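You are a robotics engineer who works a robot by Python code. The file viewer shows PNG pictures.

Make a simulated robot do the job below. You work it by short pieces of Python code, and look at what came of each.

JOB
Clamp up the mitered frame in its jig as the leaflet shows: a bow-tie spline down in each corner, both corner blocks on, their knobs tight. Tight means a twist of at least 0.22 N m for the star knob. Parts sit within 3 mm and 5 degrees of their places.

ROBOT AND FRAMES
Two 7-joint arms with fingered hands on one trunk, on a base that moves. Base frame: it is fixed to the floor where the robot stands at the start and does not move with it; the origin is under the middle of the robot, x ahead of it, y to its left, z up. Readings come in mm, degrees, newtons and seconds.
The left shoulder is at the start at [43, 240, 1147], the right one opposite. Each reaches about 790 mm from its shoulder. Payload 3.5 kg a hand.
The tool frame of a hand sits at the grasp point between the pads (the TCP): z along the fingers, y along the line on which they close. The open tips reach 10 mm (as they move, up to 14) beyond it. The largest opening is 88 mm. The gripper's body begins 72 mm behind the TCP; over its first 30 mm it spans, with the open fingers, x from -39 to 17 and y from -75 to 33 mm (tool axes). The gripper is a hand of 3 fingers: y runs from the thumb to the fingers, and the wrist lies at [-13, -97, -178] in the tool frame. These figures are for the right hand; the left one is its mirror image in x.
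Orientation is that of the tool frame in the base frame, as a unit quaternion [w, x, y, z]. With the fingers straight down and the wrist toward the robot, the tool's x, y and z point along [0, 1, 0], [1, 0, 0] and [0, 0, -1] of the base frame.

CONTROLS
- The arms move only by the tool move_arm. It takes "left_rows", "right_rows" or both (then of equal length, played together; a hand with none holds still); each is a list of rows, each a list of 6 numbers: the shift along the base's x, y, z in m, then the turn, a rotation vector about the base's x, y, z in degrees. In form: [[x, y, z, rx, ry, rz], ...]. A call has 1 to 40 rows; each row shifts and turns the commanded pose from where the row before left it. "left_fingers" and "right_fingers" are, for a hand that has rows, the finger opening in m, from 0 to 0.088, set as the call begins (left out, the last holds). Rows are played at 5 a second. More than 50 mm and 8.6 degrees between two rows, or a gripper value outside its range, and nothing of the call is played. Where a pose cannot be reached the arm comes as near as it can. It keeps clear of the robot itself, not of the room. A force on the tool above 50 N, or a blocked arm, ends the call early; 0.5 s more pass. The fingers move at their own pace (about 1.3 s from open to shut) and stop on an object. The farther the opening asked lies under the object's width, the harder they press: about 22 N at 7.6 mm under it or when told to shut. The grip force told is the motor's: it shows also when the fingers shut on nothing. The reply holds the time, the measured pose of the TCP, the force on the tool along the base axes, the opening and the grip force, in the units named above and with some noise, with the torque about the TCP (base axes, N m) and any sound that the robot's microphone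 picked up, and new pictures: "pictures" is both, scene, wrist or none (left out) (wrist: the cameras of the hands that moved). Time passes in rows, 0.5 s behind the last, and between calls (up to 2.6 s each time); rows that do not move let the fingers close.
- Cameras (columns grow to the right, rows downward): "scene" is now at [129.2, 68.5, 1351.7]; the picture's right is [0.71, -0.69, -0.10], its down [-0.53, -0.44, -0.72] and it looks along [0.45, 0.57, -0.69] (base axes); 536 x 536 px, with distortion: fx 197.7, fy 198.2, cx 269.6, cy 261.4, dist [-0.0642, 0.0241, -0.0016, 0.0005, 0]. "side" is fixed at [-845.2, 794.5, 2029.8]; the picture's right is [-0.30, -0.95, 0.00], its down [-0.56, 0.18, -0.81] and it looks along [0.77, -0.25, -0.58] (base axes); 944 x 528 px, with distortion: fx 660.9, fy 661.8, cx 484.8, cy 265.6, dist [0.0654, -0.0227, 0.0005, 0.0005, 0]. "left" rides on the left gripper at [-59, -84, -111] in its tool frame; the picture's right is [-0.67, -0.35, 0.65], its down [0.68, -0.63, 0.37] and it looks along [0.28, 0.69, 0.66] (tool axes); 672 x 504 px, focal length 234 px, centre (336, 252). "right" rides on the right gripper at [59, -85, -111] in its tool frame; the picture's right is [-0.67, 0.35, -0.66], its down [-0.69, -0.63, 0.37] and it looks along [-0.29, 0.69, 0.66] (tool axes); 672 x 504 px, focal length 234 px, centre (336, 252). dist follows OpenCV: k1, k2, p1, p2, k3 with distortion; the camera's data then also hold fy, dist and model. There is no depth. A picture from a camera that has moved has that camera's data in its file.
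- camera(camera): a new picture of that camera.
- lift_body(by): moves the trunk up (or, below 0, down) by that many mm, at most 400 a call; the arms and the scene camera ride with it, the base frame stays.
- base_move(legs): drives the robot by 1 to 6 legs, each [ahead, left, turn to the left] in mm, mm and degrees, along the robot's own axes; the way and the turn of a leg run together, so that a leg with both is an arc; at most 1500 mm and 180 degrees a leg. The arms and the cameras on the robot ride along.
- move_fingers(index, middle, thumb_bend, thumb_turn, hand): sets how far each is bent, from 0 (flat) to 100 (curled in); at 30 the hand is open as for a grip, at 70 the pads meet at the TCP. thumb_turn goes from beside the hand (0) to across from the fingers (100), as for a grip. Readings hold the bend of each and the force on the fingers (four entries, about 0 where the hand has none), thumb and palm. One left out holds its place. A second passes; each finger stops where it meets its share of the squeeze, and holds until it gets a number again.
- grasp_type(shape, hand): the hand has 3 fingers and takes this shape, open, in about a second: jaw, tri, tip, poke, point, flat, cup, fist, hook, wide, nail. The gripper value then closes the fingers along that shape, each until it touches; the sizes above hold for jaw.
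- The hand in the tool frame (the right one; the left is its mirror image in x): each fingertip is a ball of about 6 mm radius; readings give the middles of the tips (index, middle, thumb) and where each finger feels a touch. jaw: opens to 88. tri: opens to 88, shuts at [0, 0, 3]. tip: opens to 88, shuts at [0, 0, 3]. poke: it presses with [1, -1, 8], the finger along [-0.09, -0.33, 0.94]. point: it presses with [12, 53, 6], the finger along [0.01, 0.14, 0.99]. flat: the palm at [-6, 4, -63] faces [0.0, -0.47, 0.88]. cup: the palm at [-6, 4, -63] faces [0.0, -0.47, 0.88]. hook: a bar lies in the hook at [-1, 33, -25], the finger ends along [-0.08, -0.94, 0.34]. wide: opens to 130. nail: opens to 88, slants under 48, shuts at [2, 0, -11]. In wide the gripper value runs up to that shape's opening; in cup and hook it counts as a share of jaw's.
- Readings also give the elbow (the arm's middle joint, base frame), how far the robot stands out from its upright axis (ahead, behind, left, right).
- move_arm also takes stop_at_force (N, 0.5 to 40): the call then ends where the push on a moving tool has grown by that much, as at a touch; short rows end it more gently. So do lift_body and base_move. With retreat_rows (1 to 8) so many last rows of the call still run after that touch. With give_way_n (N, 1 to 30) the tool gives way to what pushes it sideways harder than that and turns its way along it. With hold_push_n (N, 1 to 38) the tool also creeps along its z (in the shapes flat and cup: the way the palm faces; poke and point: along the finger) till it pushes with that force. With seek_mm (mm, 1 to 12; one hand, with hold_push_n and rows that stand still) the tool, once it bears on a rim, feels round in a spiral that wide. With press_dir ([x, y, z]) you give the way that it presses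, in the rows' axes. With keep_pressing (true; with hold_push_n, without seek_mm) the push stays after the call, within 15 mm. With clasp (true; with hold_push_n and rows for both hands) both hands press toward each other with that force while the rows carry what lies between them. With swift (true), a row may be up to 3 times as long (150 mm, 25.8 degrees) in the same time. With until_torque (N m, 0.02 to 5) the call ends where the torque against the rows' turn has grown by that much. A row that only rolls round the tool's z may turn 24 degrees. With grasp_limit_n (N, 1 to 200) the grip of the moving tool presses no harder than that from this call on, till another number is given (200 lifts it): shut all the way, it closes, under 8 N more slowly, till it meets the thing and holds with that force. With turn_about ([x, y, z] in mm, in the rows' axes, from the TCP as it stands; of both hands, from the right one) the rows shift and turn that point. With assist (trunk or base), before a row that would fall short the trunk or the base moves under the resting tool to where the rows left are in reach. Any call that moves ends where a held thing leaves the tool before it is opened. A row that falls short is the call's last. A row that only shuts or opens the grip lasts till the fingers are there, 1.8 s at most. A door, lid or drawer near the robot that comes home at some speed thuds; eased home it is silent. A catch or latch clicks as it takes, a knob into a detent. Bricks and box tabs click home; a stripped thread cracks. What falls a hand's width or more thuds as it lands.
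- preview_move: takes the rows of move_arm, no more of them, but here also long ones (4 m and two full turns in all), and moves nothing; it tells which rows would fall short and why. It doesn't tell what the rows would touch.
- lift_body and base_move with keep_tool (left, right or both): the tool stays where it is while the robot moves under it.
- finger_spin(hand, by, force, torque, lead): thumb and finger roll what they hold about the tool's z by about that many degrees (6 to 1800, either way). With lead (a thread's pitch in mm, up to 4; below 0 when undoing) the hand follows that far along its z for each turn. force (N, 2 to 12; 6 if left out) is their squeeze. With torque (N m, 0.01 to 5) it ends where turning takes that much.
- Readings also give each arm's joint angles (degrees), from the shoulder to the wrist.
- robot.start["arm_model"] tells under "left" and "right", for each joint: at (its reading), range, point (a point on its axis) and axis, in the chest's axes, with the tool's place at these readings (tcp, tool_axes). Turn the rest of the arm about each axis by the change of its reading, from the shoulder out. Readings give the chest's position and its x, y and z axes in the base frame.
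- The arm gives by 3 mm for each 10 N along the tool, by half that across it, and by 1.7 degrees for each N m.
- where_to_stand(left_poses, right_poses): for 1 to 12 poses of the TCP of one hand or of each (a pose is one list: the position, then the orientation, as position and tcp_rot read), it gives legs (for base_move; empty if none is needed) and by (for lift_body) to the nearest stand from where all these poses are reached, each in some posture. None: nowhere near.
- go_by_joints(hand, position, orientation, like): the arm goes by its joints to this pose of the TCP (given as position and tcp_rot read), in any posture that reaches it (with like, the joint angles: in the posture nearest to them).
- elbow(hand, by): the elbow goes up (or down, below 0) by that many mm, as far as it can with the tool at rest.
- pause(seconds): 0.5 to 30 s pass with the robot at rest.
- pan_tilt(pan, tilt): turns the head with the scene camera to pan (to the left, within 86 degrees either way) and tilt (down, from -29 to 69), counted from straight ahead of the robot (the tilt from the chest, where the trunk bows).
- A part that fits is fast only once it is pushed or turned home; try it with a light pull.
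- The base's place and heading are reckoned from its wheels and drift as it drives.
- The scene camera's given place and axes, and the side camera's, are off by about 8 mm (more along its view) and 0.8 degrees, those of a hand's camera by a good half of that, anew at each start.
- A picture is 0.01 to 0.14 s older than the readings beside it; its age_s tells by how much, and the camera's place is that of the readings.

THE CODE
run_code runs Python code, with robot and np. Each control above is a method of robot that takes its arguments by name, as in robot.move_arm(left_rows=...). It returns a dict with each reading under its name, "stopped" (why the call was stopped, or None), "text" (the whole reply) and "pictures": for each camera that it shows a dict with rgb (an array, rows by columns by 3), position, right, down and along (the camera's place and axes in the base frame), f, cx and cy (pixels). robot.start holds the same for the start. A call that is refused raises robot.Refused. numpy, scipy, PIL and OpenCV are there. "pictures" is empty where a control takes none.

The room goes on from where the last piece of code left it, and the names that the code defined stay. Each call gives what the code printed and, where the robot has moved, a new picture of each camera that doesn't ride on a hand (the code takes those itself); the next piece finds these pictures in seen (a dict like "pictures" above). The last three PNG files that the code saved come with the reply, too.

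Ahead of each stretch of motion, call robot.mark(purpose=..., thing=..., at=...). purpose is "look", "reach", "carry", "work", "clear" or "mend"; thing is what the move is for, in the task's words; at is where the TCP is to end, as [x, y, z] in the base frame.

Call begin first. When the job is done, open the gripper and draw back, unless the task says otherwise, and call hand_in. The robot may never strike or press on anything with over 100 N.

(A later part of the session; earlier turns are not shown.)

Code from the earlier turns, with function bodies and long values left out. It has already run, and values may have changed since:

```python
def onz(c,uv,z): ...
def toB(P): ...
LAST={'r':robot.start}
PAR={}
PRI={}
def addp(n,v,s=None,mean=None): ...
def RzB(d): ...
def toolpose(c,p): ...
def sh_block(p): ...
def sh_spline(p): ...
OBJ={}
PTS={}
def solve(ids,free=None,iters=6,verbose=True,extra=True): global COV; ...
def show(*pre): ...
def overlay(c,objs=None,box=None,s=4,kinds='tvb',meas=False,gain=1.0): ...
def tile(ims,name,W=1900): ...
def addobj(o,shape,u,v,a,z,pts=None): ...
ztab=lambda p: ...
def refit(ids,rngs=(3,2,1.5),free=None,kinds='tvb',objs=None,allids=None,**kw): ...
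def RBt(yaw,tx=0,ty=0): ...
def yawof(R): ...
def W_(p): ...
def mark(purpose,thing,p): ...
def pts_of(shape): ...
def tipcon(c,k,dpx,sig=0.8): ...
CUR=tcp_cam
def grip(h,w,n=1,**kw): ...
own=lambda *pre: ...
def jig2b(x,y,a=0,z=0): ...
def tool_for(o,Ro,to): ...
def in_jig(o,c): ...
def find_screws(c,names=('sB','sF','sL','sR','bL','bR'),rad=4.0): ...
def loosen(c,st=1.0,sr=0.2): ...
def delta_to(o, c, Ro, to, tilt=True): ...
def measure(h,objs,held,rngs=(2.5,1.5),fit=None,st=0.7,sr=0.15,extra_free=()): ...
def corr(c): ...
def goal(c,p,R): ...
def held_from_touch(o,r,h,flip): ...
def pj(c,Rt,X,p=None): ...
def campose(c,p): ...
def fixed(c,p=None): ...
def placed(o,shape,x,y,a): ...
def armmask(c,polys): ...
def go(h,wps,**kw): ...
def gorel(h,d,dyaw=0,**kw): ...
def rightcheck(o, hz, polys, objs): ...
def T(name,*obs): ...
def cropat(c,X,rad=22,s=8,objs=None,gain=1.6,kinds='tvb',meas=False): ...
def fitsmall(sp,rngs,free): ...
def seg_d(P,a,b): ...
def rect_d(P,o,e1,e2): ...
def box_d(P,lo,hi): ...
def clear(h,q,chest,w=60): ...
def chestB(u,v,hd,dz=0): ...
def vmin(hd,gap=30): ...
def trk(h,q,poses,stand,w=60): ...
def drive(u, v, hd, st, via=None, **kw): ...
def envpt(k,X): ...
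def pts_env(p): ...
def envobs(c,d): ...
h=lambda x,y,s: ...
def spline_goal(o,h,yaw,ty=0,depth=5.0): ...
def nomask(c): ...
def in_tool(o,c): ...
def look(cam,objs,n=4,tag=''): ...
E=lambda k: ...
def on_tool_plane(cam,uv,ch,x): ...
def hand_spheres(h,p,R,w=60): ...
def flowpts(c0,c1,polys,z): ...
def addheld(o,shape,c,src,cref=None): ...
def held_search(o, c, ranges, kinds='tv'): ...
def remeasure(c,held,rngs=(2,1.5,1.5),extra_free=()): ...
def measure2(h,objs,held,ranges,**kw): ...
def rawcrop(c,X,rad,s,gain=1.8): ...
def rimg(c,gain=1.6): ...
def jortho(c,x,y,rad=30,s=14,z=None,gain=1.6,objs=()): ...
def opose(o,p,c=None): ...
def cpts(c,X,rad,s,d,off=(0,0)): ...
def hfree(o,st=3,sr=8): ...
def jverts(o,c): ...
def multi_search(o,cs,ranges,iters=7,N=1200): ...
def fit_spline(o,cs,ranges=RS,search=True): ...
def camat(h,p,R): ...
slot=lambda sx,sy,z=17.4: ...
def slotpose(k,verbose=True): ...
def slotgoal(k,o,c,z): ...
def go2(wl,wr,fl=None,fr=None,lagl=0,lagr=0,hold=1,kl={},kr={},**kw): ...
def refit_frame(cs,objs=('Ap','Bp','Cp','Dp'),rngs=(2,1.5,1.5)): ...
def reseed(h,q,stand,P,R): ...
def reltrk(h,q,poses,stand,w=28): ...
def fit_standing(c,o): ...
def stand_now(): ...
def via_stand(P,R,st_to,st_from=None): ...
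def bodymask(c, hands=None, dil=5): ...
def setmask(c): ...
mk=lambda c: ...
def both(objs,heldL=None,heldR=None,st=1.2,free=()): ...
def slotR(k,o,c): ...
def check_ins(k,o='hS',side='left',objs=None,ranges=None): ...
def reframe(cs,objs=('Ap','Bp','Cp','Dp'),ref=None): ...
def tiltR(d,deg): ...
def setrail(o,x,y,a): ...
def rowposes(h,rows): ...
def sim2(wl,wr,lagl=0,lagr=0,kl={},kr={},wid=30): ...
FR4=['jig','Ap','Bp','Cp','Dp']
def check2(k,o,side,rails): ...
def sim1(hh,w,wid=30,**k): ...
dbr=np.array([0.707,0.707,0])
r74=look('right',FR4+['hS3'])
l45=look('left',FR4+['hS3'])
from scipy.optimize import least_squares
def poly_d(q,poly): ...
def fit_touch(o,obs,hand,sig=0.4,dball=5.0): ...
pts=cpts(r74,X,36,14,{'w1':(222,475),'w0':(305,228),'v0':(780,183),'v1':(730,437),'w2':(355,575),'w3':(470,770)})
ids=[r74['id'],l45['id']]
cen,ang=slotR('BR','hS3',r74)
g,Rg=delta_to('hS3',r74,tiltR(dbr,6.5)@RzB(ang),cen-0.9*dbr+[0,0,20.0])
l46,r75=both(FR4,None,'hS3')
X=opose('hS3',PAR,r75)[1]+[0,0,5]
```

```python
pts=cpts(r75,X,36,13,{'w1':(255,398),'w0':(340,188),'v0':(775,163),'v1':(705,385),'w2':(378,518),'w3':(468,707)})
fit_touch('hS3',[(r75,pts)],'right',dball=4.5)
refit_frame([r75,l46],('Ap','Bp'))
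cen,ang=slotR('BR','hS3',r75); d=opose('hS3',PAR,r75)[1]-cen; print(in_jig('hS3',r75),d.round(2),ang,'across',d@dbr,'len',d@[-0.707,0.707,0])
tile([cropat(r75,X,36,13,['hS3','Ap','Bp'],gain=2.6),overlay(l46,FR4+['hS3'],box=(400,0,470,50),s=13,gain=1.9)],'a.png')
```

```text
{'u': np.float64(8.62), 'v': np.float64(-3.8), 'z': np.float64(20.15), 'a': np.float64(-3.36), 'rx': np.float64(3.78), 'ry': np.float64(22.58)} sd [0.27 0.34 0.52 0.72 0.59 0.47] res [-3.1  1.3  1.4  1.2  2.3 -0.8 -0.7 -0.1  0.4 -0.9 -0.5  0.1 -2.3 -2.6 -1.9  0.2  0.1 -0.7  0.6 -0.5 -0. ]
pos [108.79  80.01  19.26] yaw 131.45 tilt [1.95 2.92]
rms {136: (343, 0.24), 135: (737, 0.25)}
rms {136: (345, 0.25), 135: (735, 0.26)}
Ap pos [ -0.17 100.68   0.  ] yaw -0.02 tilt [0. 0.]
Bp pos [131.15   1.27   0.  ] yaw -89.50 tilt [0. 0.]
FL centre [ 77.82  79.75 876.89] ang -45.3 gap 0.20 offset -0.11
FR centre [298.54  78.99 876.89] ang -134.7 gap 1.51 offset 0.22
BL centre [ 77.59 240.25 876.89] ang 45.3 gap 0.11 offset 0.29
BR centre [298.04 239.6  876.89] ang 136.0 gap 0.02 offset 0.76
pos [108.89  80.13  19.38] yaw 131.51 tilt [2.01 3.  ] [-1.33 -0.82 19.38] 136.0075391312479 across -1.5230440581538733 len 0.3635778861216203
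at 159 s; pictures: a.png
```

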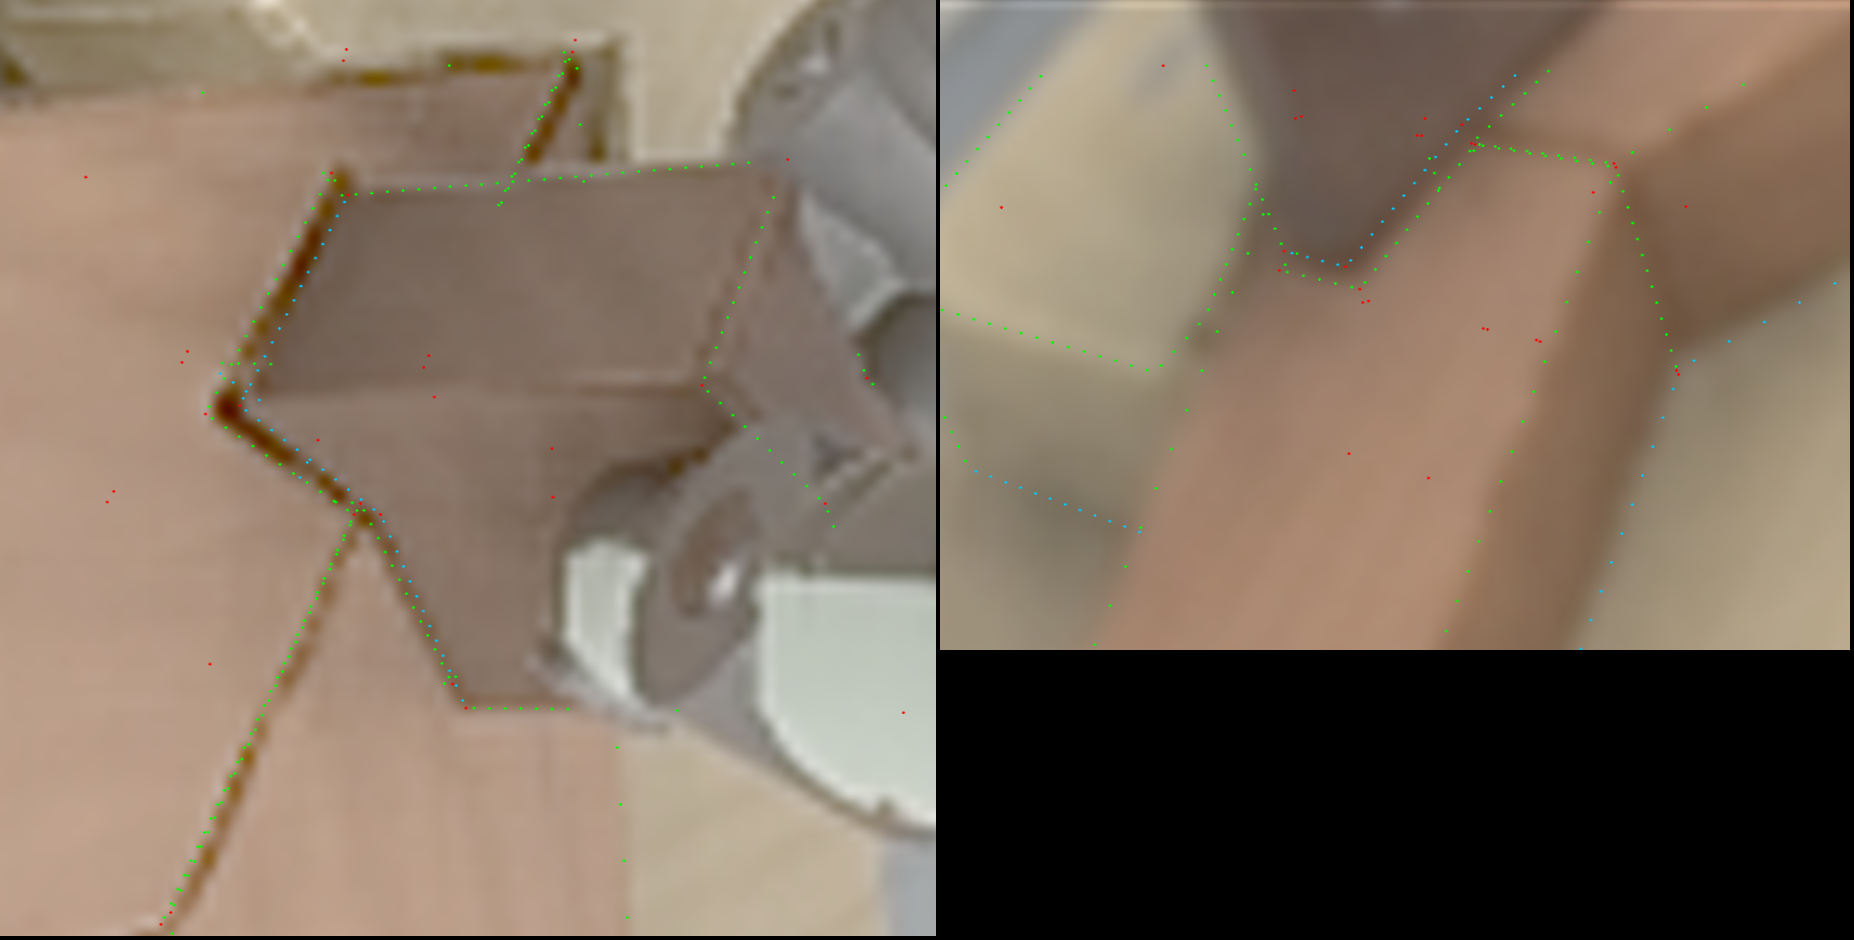

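```python
dl=np.array([-0.707,0.707,0]); a_=ang-1.2; c1=cen+0.15*dl
W=[(7,c1-1.0*dbr+[0,0,18.6],1.5),(7,c1-0.8*dbr+[0,0,17.1],1.0),(7,c1+1.0*dbr+[0,0,15.9],1.1),(2.5,c1+1.2*dbr+[0,0,13.0],1.5),(1.0,c1+1.0*dbr+[0,0,10.8],2.5)]
W=[delta_to('hS3',r75,tiltR(dbr,a)@RzB(a_),p)+(v,) for a,p,v in W]
mark('carry','bow-tie spline (back right)',W[-1][0])
go('right',W,ease=False,hold=1,stop_at_force=3.5)
l47,r76=both(FR4,None,'hS3'); X=opose('hS3',PAR,r76)[1]+[0,0,10]; print(in_jig('hS3',r76))
tile([cropat(r76,X,36,13,['hS3','Ap','Bp'],gain=2.6),cropat(r76,X,36,13,None,gain=2.6),overlay(l47,FR4+['hS3'],box=(400,0,470,50),s=13,gain=1.9)],'a.png')
```

```text
t 161.1 right p [301.7 241.5 911.2] yaw -47.72 zax [ 0.29 -0.26] | cam [301.7 242.3 912.2] -47.58 | F [-1.5 -2.   1.1] T [-0.02  0.01  0.02] w 4.2 g 13.8 q [ 112   34 -116   84 -128  114 -100] stopped stopped in row 9 (right hand): the force on the tool changed by as much as was asked; the commanded pose now lies on the row's line, as far along as the tool got
  >> right_touch: [[4.8, 2.8, 3.2], [-9.8, 5.4, 4.1], [-0.4, -6.3, 3.1]]
  >> right joints allow a turn about the tool's z of: [70.0, -90.0]
  >> stopped in row 9 (right hand): the force on the tool changed by as much as was asked; the commanded pose now lies on the row's line, as far along as the tool got
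rms {137: (740, 0.26), 138: (297, 0.22)}
rms {137: (735, 0.27), 138: (304, 0.22)}
p137_tx -2.05(0.16)  p137_ty -1.56(0.23)  p137_tz 0.49(0.18)  p137_rx -0.19(0.05)  p137_ry -0.00(0.04)  p137_rz 0.18(0.03)
p138_tx -1.85(0.14)  p138_ty -0.33(0.14)  p138_tz -0.57(0.13)  p138_rx -0.05(0.06)  p138_ry 0.15(0.06)  p138_rz 0.08(0.05)
pos [109.6   81.62  12.31] yaw 135.37 tilt [1.   1.02]
at 161 s; pictures: scene, side, a.png
```

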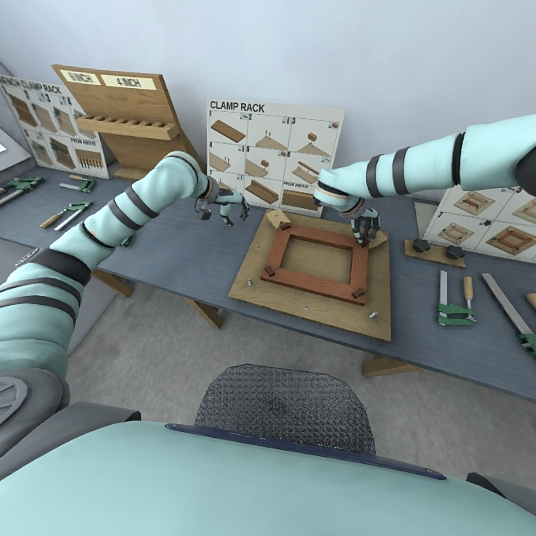

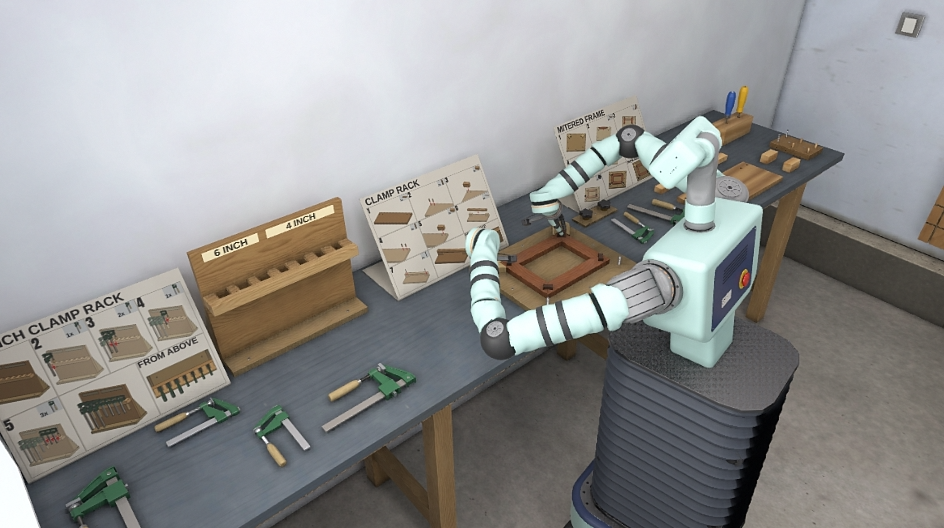

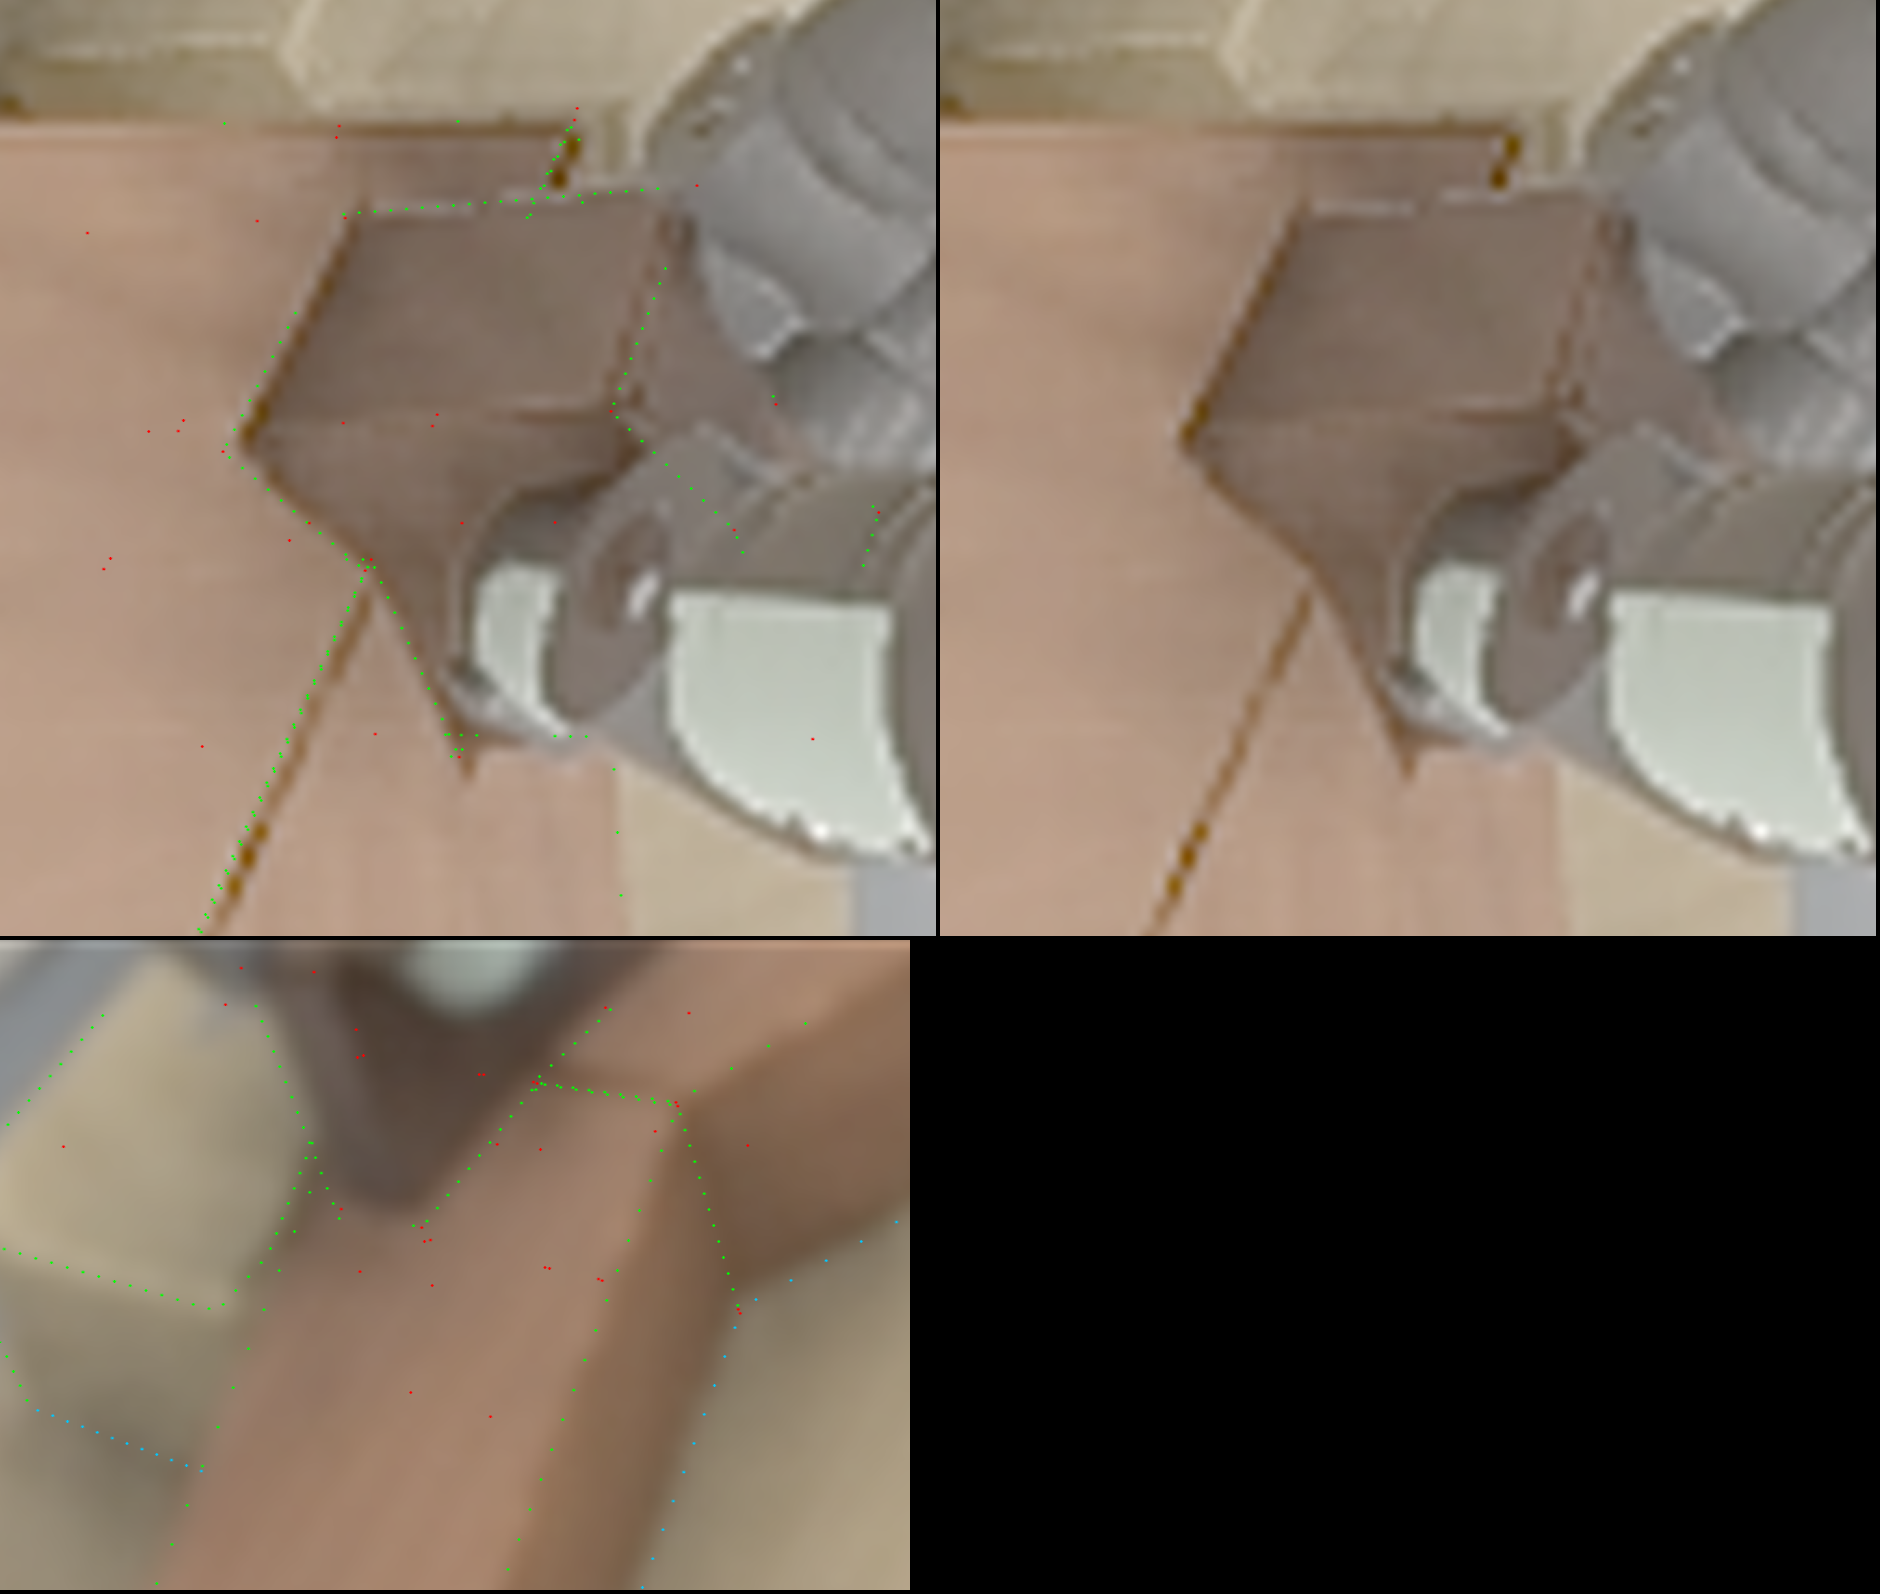

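```python
Rr,pr=CUR('right'); go('right',[(pr-0.6*dbr+[0,0,-2.8],Rr)],n=2,stop_at_force=4)
mark('clear','bow-tie spline (back right)',CUR('right')[1])
grip('right',28,n=1)
cen,ang=slotpose('BR'); addobj('P4',sh_spline,cen[0],cen[1],ang,'zj',pts_of(sh_spline))
l48,r77=both(FR4)
for c in (l48,r77): c['objs']=FR4+['P4']
X=cen+[0,0,20]
tile([cropat(r77,X,45,10,['P4'],gain=2.2),overlay(l48,FR4+['P4'],box=(400,0,470,50),s=13,gain=1.9)],'a.png')
```

```text
t 162.0 right p [300.7 243.2 908.7] yaw -47.45 zax [ 0.29 -0.26] | cam [300.7 241.5 909.7] -47.69 | F [-0.2 -1.7  1.7] T [ 0.03 -0.05  0.02] w 4.1 g 12.2 q [ 111   34 -116   84 -128  114 -100] stopped None
  >> right_touch: [[4.9, 3.6, 3.3], [-9.9, 6.2, 3.8], [-0.3, -5.7, 2.9]]
  >> right joints allow a turn about the tool's z of: [70.0, -90.0]
t 163.3 right p [301.2 243.5 908.2] yaw -47.64 zax [ 0.29 -0.26] | cam [301.2 241.8 909.1] -47.72 | F [-0.2 -0.5  0.9] T [-0.02  0.02 -0.01] w 27.5 g 0.1 q [ 111   34 -116   84 -128  114 -100] stopped None
  >> left_mean force: [-0.02, -0.03, -0.23]
  >> right_mean force: [-0.74, -0.04, 0.26]
  >> right joints allow a turn about the tool's z of: [70.0, -90.0]
  tips [[5.1, 19.8, 2.5], [-8.5, 20.3, 3.8], [-0.2, -20.9, 2.7]] ff [0.0, 0.0, 0.1, 0.0, 0.0, 0.1]
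BR centre [298.04 239.6  876.89] ang 136.0 gap 0.02 offset 0.76
rms {139: (744, 0.28), 140: (340, 0.26)}
rms {139: (744, 0.27), 140: (331, 0.25)}
p139_tx -1.99(0.16)  p139_ty -1.66(0.23)  p139_tz 0.57(0.18)  p139_rx -0.17(0.05)  p139_ry 0.05(0.04)  p139_rz 0.20(0.03)
p140_tx -1.86(0.14)  p140_ty 0.05(0.13)  p140_tz -0.40(0.14)  p140_rx -0.09(0.05)  p140_ry -0.01(0.06)  p140_rz 0.20(0.04)
at 163 s; pictures: scene, side, a.png
```

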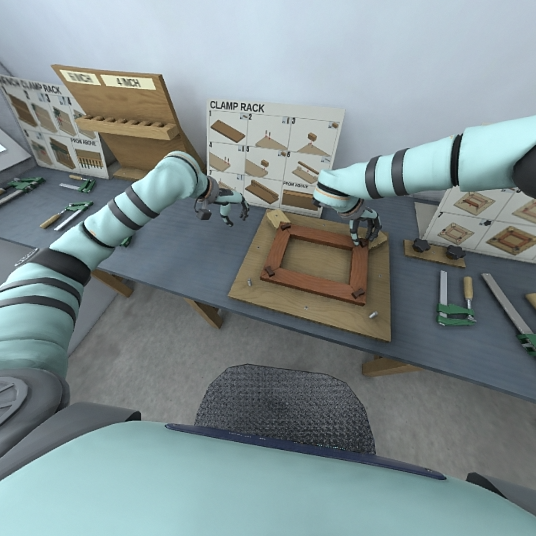

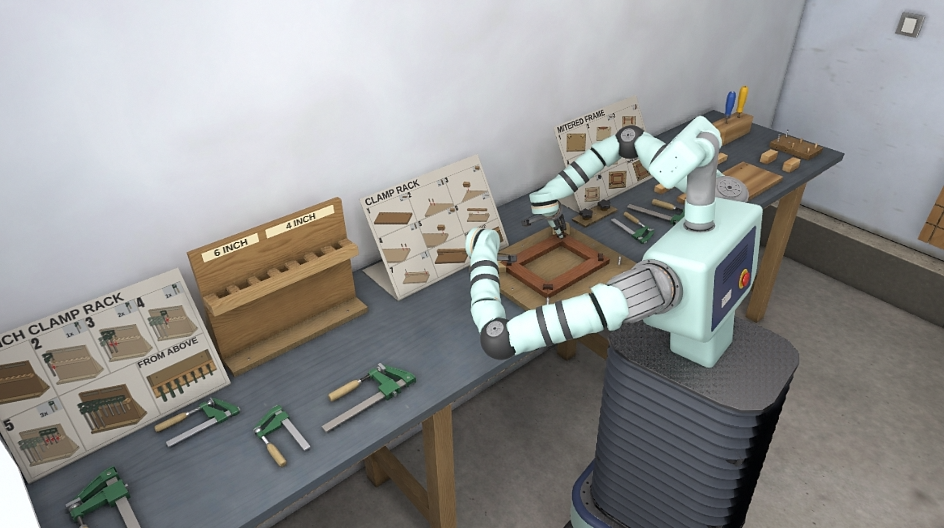

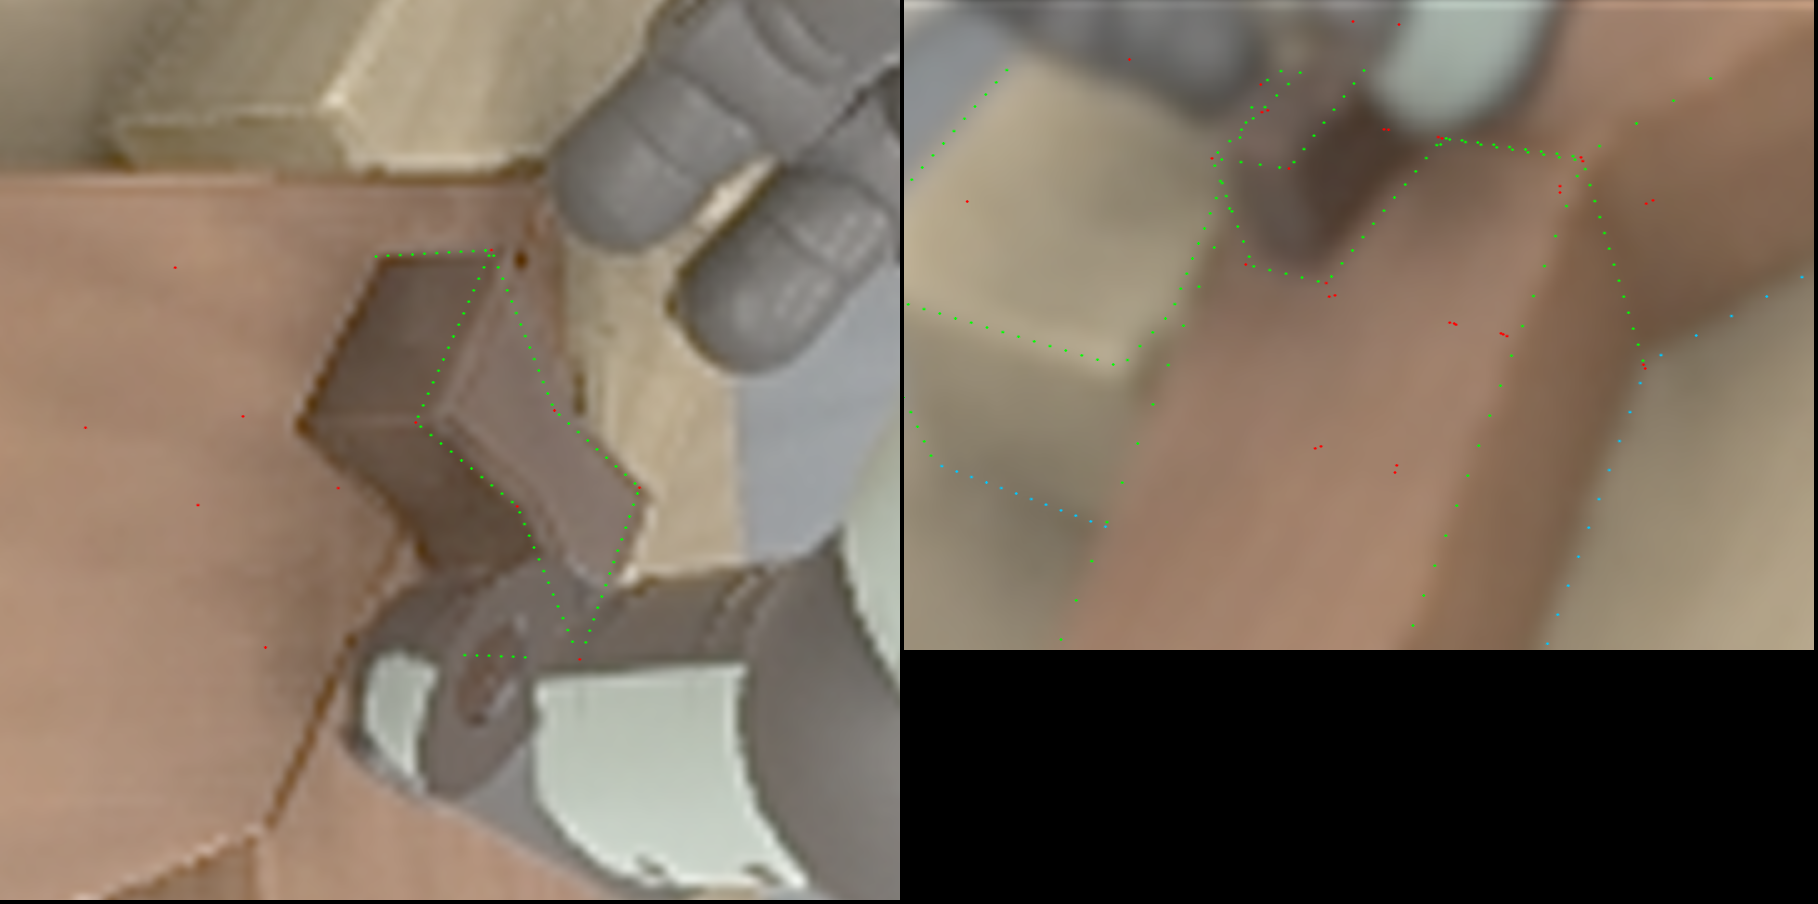

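```python
print([k for k in PAR if k.startswith('K')], [k for k in OBJ])
zt=ztab(PAR)
def blockgoal(u,v,a,yaw,ty=0,hgt=16.0,hand='left',x=28):
    R=RBt(yaw,0,ty); s=1 if hand=='left' else -1
    c=np.array([u,v,zt])+RzB(a)@[x,0,hgt-3]; return c-R@np.array([1.3*s,0,3.0]),R
qL=np.array(LAST['r']['left_joint angles'],float); qR=np.array(LAST['r']['right_joint angles'],float)
for stC,ty in (((1060,-300,-18),6),((1100,-300,-22),4)):
    pk,Rk=blockgoal(1017.5,434,134,-46,ty); print(stC)
    q=trk('left',qL,[(pk+[20,-100,70],Rk),(pk+[0,0,55],Rk),(pk,Rk)],stC,w=70)
pk1,Rk1=blockgoal(983,336,2,2,0,hand='right')
for stC in ((900,-305,0),(950,-305,-3),(980,-300,-10)):
    print(stC); q2=trk('right',qR,[(pk1+[0,-100,70],Rk1),(pk1+[0,0,55],Rk1),(pk1,Rk1)],stC,w=70)
for stD in ((230,-385,0),(260,-400,0)):
    print(stD)
    trk('left',q,[((37,100,960),RBt(0)),((37,40,925),RBt(45)),((37,40,893),RBt(45))],stD,w=70)
    q3=trk('right',q2,[((337,39,925),RBt(-45)),((337,39,893),RBt(-45)),((472,292,940),RBt(0)),((472,292,890),RBt(0)),((558,292,890),RBt(0))],stD,w=70)
```

```text
[] ['jig', 'A', 'B', 'C', 'A2', 'hA', 'Ap', 'hC', 'Cp', 'hB', 'Bp', 'S3', 'S2', 'S1', 'S4', 'env', 'D', 'hS', 'hD', 'Dp', 'P1', 'hS2', 'P2', 'P3', 'hS3', 'P4']
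(1060, -300, -18)
   left [1019.  353.  946.] yaw -46 err 0/0 mg 53 [ 58  54 -36  91  83 -81  32] el [ 736  104 1063] {}
   left [999. 453. 931.] yaw -46 err 0/0 mg 53 [ 68  44 -34  55  85 -73   4] el [ 802  128 1076] {'leafM': (15, 11)}
   left [999. 453. 876.] yaw -46 err 0/0 mg 48 [ 65  41 -35  50  82 -66  -1] el [ 810  122 1053] {'leafM': (4, 11)}
(1100, -300, -22)
   left [1019.  353.  946.] yaw -46 err 0/0 mg 49 [ 49  65 -29  95  89 -77  29] el [ 740   95 1073] {}
   left [999. 453. 931.] yaw -46 err 0/0 mg 59 [ 60  54 -29  61  91 -75   3] el [ 807  129 1072] {'leafM': (10, 11)}
   left [999. 453. 876.] yaw -46 err 0/0 mg 56 [ 56  51 -29  58  88 -68  -2] el [ 814  123 1048] {'leafM': (1, 11)}
(900, -305, 0)
   right [1010.  237.  946.] yaw 2 err 0/0 mg 25 [ 110   54 -106  109 -139   65 -106] el [1257   29 1253] {}
   right [1010.  337.  931.] yaw 2 err 0/0 mg 39 [ 104   43 -104   80 -125   55 -123] el [1216   54 1217] {}
   right [1010.  337.  876.] yaw 2 err 0/0 mg 34 [  98   40 -105   77 -130   51 -118] el [1209   60 1183] {}
(950, -305, -3)
   right [1010.  237.  946.] yaw 2 err 0/0 mg 26 [ 109   42 -101  101 -138   69 -108] el [1268   37 1239] {}
   right [1010.  337.  931.] yaw 2 err 0/0 mg 39 [ 103   31  -99   70 -125   59 -126] el [1225   54 1198] {}
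   right [1010.  337.  876.] yaw 2 err 0/0 mg 35 [  98   28 -101   67 -129   55 -122] el [1217   57 1164] {}
(980, -300, -10)
   right [1010.  237.  946.] yaw 2 err 0/0 mg 28 [ 109   28  -97   90 -136   71 -113] el [1270   25 1222] {}
   right [1010.  337.  931.] yaw 2 err 0/0 mg 37 [ 103   15  -94   55 -124   62 -135] el [1214   34 1175] {}
   right [1010.  337.  876.] yaw 2 err 0/0 mg 34 [  98   11  -95   50 -127   57 -133] el [1205   33 1139] {}
(230, -385, 0)
   left [ 37. 100. 960.] yaw 0 err 0/0 mg 19 [  56   60  -41  125   81 -109  100] el [-226 -121 1072] {}
   left [ 37.  40. 925.] yaw 45 err 9/9 mg 0 [ 108   57 -108  130   98 -107  172] el [-150  -60 1249] {}
   left [ 37.  40. 893.] yaw 45 err 11/11 mg 0 [ 113   51 -120  128   91  -95  172] el [-117  -49 1263] {}
   right [337.  39. 925.] yaw -45 err 0/0 mg 22 [ 119   39 -113  122 -134   99  -58] el [ 503  -35 1281] {}
   right [337.  39. 893.] yaw -45 err 0/0 mg 24 [ 116   35 -115  120 -137   97  -54] el [ 492  -27 1261] {}
   right [472. 292. 940.] yaw 0 err 0/0 mg 32 [ 105   53 -114   72 -104   41 -140] el [ 593  -47 1228] {'leafM': (25, 1)}
   right [472. 292. 890.] yaw 0 err 0/0 mg 33 [ 100   50 -114   69 -108   36 -135] el [ 587  -39 1200] {'leafM': (1, 1)}
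   right [558. 292. 890.] yaw 0 err 0/0 mg 18 [  95   58 -111   65  -95   33 -154] el [ 626  -59 1190] {'leafM': (0, 0)}
(260, -400, 0)
   left [ 37. 100. 960.] yaw 0 err 0/0 mg 22 [  53   64  -38  122   80 -103   92] el [-210 -151 1076] {}
   left [ 37.  40. 925.] yaw 45 err 1/1 mg 0 [  86   65  -84  129   99 -124  172] el [-175  -99 1174] {}
   left [ 37.  40. 893.] yaw 45 err 0/0 mg 0 [  98   62 -104  127   89 -107  172] el [-150  -85 1210] {}
   right [337.  39. 925.] yaw -45 err 0/0 mg 29 [ 117   34 -110  115 -134  101  -62] el [ 511  -44 1270] {}
   right [337.  39. 893.] yaw -45 err 0/0 mg 28 [ 114   31 -112  113 -136   99  -58] el [ 502  -37 1250] {}
   right [472. 292. 940.] yaw 0 err 0/0 mg 30 [ 103   48 -109   66 -105   45 -142] el [ 600  -49 1215] {'leafM': (25, 1)}
   right [472. 292. 890.] yaw 0 err 0/0 mg 34 [  98   45 -110   63 -108   40 -138] el [ 594  -43 1186] {'leafM': (1, 1)}
   right [558. 292. 890.] yaw 0 err 0/0 mg 19 [  94   53 -108   60  -98   36 -153] el [ 636  -61 1180] {'leafM': (0, 0)}
at 163 s; pictures: none, as the robot has not moved
```

```python
stC1=(1070,-300,-16)
pk,Rk=blockgoal(1017.5,434,134,-46,14)
q=trk('left',qL,[(pk+[20,-100,70],Rk),(pk+[8,-8,55],Rk),(pk,Rk)],stC1,w=70)
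for stD in ((380,-420,8),(400,-440,0),(340,-440,10),(420,-400,5)):
    print(stD)
    trk('left',q,[((37,100,960),RBt(0,0,14)),((37,40,925),RBt(45,0,14)),((37,40,893),RBt(45,0,14))],stD,w=70)
    q3=trk('right',q2,[((337,39,893),RBt(-45)),((472,292,890),RBt(0)),((558,292,890),RBt(0))],stD,w=70)
```

```text
left [1019.  353.  946.] yaw -46 err 0/0 mg 51 [ 60  52 -38  93  75 -83  34] el [ 744   97 1062] {}
   left [1007.  445.  931.] yaw -46 err 0/0 mg 60 [ 68  43 -38  62  76 -72  10] el [ 801  118 1071] {'leafM': (41, 10)}
   left [999. 453. 876.] yaw -46 err 0/0 mg 53 [ 65  40 -38  55  73 -64   2] el [ 810  113 1050] {'leafM': (20, 11)}
(380, -420, 8)
   left [ 37. 100. 960.] yaw 0 err 0/0 mg 37 [  57   59  -38  107   75 -102   68] el [-105 -217 1072] {}
   left [ 37.  40. 925.] yaw 45 err 0/0 mg 28 [  69   60  -62  111   97 -136  143] el [ -94 -190 1110] {}
   left [ 37.  40. 893.] yaw 45 err 0/0 mg 31 [  67   59  -64  109   90 -132  141] el [ -92 -191 1094] {}
   right [337.  39. 893.] yaw -45 err 0/0 mg 33 [ 112   21 -107   96 -131  106  -63] el [ 519  -30 1226] {}
   right [472. 292. 890.] yaw 0 err 0/0 mg 41 [  97   41 -106   62 -118   49 -127] el [ 644  -17 1179] {'leafM': (1, 1)}
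   right [558. 292. 890.] yaw 0 err 0/0 mg 40 [  95   53 -106   68 -116   44 -132] el [ 703  -32 1185] {'leafM': (0, 0)}
(400, -440, 0)
   left [ 37. 100. 960.] yaw 0 err 0/0 mg 35 [ 47  72 -32 109  76 -94  66] el [ -99 -227 1095] {}
   left [ 37.  40. 925.] yaw 45 err 0/0 mg 28 [  56   70  -49  114   95 -136  139] el [ -84 -201 1101] {}
   left [ 37.  40. 893.] yaw 45 err 0/0 mg 32 [  53   68  -50  112   88 -131  136] el [ -82 -203 1084] {}
   right [337.  39. 893.] yaw -45 err 0/0 mg 31 [ 112    8 -104   78 -131  105  -74] el [ 527  -86 1205] {}
   right [472. 292. 890.] yaw 0 err 0/0 mg 12 [  94   12  -94   18 -107   53 -160] el [ 573  -73 1119] {'leafM': (1, 1)}
   right [558. 292. 890.] yaw 0 err 0/0 mg 18 [  94   29 -100   38 -103   47 -154] el [ 662  -67 1144] {'leafM': (0, 0)}
(340, -440, 10)
   left [ 37. 100. 960.] yaw 0 err 0/0 mg 43 [  63   49  -41  101   72 -106   70] el [-111 -209 1062] {}
   left [ 37.  40. 925.] yaw 45 err 0/0 mg 27 [  78   51  -69  103   99 -136  145] el [-100 -181 1119] {}
   left [ 37.  40. 893.] yaw 45 err 0/0 mg 29 [  75   49  -71  102   93 -131  143] el [ -98 -183 1102] {}
   right [337.  39. 893.] yaw -45 err 0/0 mg 31 [ 112   30 -110  102 -133  102  -62] el [ 513  -37 1235] {}
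   right [472. 292. 890.] yaw 0 err 0/0 mg 39 [  96   47 -108   61 -112   45 -133] el [ 620  -33 1180] {'leafM': (1, 1)}
   right [558. 292. 890.] yaw 0 err 0/0 mg 30 [  93   57 -107   63 -107   40 -142] el [ 672  -49 1181] {'leafM': (0, 0)}
(420, -400, 5)
   left [ 37. 100. 960.] yaw 0 err 0/0 mg 32 [ 47  72 -32 112  77 -94  65] el [ -95 -230 1093] {}
   left [ 37.  40. 925.] yaw 45 err 0/0 mg 26 [  56   69  -49  118   94 -136  138] el [ -82 -203 1099] {}
   left [ 37.  40. 893.] yaw 45 err 0/0 mg 28 [  52   67  -50  116   87 -132  136] el [ -79 -206 1081] {}
   right [337.  39. 893.] yaw -45 err 0/0 mg 33 [ 113   10 -104   87 -130  108  -66] el [ 526  -33 1215] {}
   right [472. 292. 890.] yaw 0 err 0/0 mg 42 [  98   33 -104   61 -122   54 -125] el [ 662   -5 1173] {'leafM': (1, 1)}
   right [558. 292. 890.] yaw 0 err 0/0 mg 42 [  96   46 -104   69 -122   49 -127] el [ 728  -17 1182] {'leafM': (0, 0)}
at 163 s; pictures: none, as the robot has not moved
```

```python
stC1=(1070,-305,-16); stC2=(910,-310,0)
PL,RL=via_stand((1019,300,950),RBt(-46,0,14),stC1); PR,RR_=via_stand((1011,232,950),RBt(2),stC2); print(PL.round(0),PR.round(0))
R0_,p0=CUR('left'); Rr,pr=CUR('right')
mark('reach','corner blocks',(1019,300,950))
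wl=[(PL,RL,10)]; wr=[(pr+[-5,5,32],Rr,16),(PR,RR_,12)]
K=dict(kr=dict(blend=10)); sim2(wl,wr,**K)
go2(wl,wr,fl=72,hold=0,**K)
r=drive(*stC1,7,via=[(450,-365,2),(900,-355,-10)])
print(np.round(stand_now(),1))
```

```text
[-97. 215. 950.] [220. 244. 950.]
rows 12 hand gap [164, 170, 170, 171, 176, 169, 166, 165, 166, 170, 176, 179] obstacles 102 end [-97. 215. 950.] [220. 244. 950.]
t 166.1 left p [-97.9 215.2 949.3] yaw -20.23 zax [-0.23  0.09] | cam [-96.1 215.9 950.4] -20.32 | F [0.  0.3 0.5] T [-0.02  0.03  0.  ] w 69.5 g 0.1 q [ 57  57 -39 107  76 -88  46] stopped None
  >> left joints allow a turn about the tool's z of: [130.0, -70.0]
  >> right joints allow a turn about the tool's z of: [330.0, -40.0]
t 166.1 right p [220.2 244.7 950.2] yaw 12.13 zax [ 0.   -0.01] | cam [220.1 243.9 950. ] 12.22 | F [ 1.2  0.8 -0.2] T [0.   0.   0.01] w 28.2 g 0.0 q [ 106   55 -100  110 -140   70 -110] stopped None
  >> left joints allow a turn about the tool's z of: [130.0, -70.0]
  >> right joints allow a turn about the tool's z of: [330.0, -40.0]
legs [[-82.0, -230.2, -7.8], [41.4, -449.0, -12.0], [87.0, -154.5, -6.0]]
t 171.9 stopped None base [539.8, -890.5, 8.3] [1082.32 -309.55]
[1080.8 -308.5  -16.1]
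at 172 s; pictures: scene, side
```

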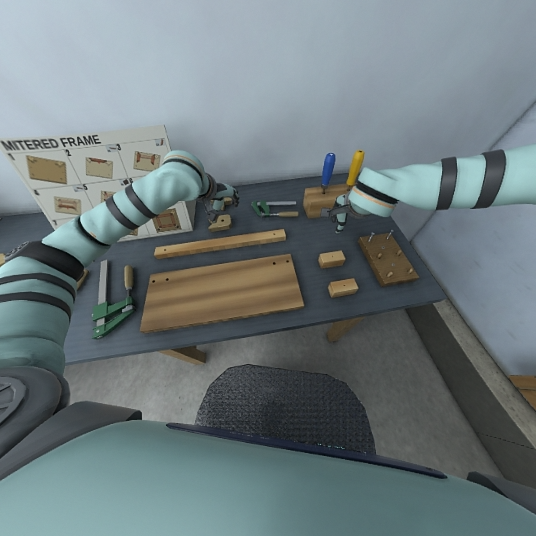

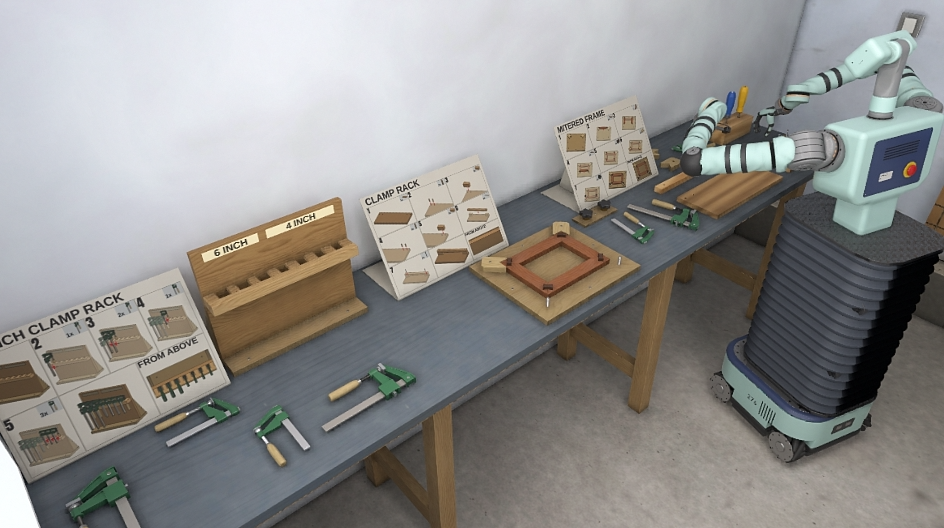

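```python
def pts_block(p):
    d=pts_of(sh_block)(p); d['hole']=(p['kS'],p['kY'],p['bH']); return d
addp('kS',27.9,2); addp('kY',0,0.3)
addobj('K1',sh_block,983,336,2,ztab,pts_block); addobj('K2',sh_block,1017.5,434,134,ztab,pts_block)
print(OBJ['S3']['z'],OBJ['K1']['z'],opose('K1',PAR)[1])
l50=look('left',['K1','K2']); s35=look('scene',['K1','K2','env'])
print(OBJ['env']['pts'](PAR))
tile([overlay(nomask(l50),['K1','K2'],box=(150,100,600,504),s=3,gain=1.4)],'a.png')
im=overlay(s35,['K1','K2','env'],box=(0,100,460,340),s=4,gain=1.2); tile([im],'b.png')
```

```text
<function <lambda> at 0x7f24283000e0> <function <lambda> at 0x7f24283000e0> [983.   336.   860.43]
{}
Traceback (most recent call last):
  File "code133", line 10, in <module>
    im=overlay(s35,['K1','K2','env'],box=(0,100,460,340),s=4,gain=1.2); tile([im],'b.png')
ValueError: need at least one array to concatenate
at 172 s; pictures: a.png
```

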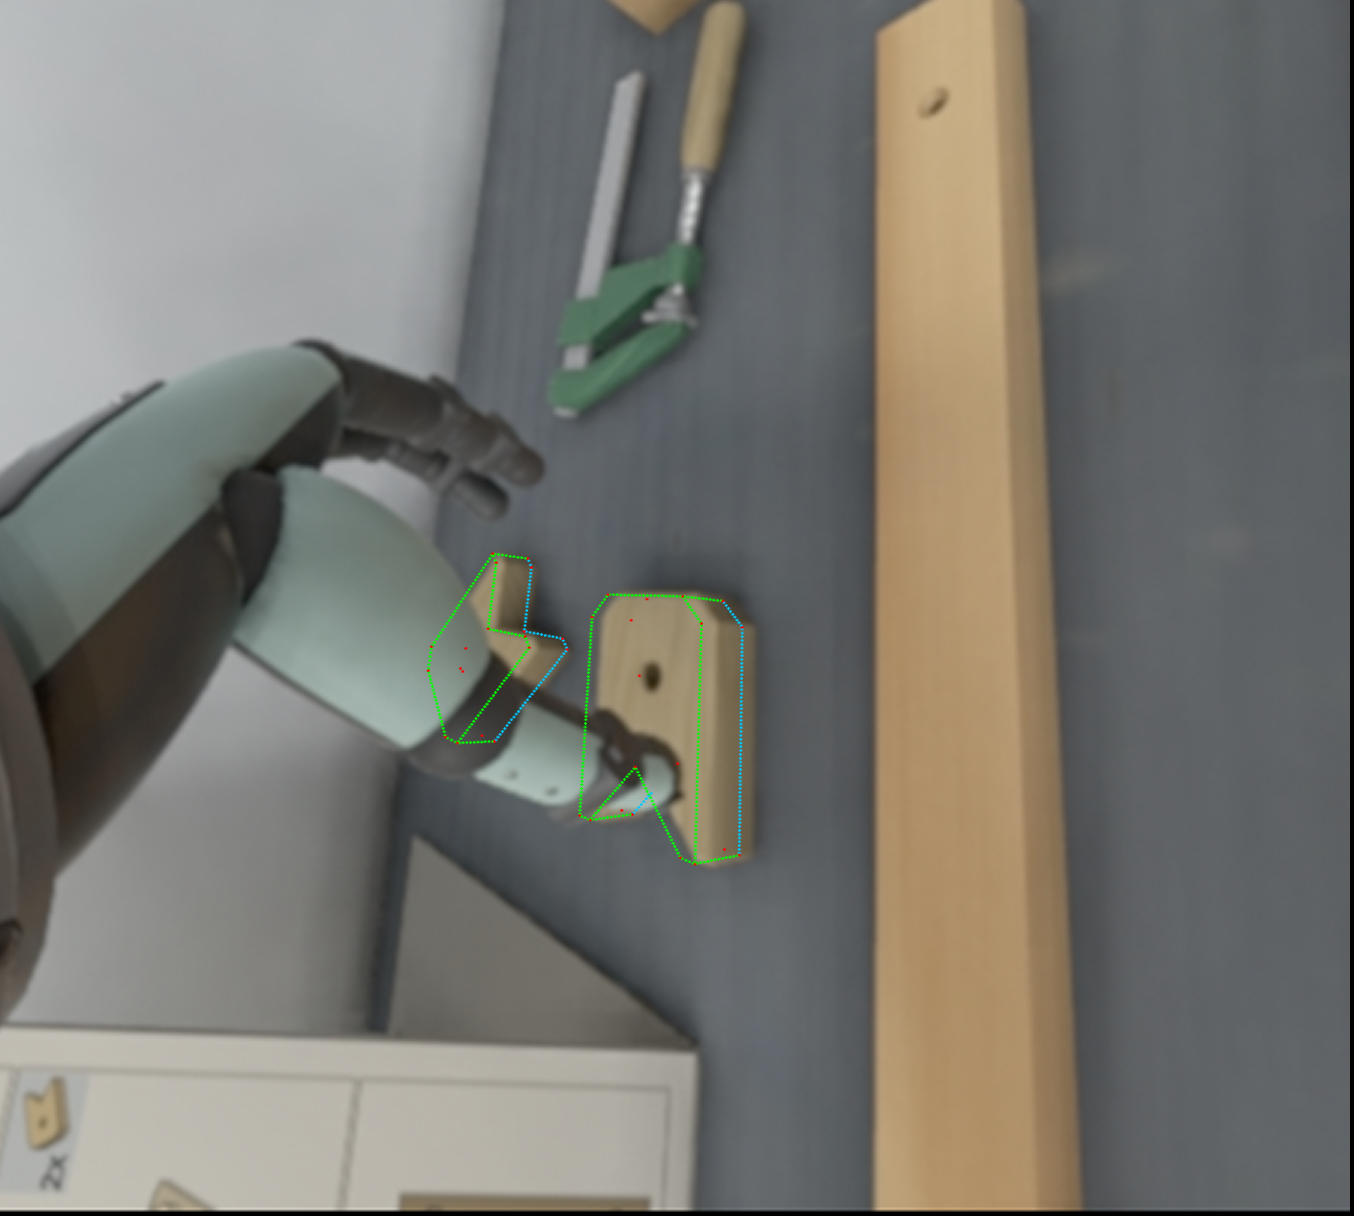

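```python
f=fixed(l50); print(toB(onz(f,np.array([382.3,449]),zt)).round(1),toB(onz(f,np.array([287.3,378.7]),zt)).round(1))
s35['objs']=['K1','K2']
for o in ('K1','K2'):
    for k in ('u','v'): PRI[o+'_'+k]=(PAR[o+'_'+k],10)
    PRI[o+'_a']=(PAR[o+'_a'],6)
cp=lambda x,y:np.array([150+x/3,100+y/3])
armmask(l50,[[(150,230),(262,250),(320,322),(378,345),(378,368),(335,378),(280,352),(150,400)]])
PTS[l50['id']]={'K1':{'hole':cp(651,677),'w2':cp(756,857),'w3':cp(755,623),'v2':cp(708,866)}}
PAR['K1_v']-=4; PAR['K2_v']-=2
solve([l50['id']],free=own('K1_'),extra=False); refit([l50['id']],(3,2,1.5),free=own('K1_','K2_'),extra=False); show('K1_','K2_')
tile([overlay(l50,['K1','K2'],box=(280,260,420,410),s=6,gain=1.5),cropat(s35,(1000,390,870),30,15,['K1','K2'])],'a.png')
```

```text
[907.2 321.7 860.4] [906.5 516.6 860.4]
rms {142: (8, 0.32)}
rms {142: (139, 0.39)}
K1_u 984.04(0.16)  K1_v 330.39(0.14)  K1_a 1.88(0.32)
K2_u 1017.70(0.57)  K2_v 428.06(0.90)  K2_a 134.59(2.74)
at 172 s; pictures: a.png
```

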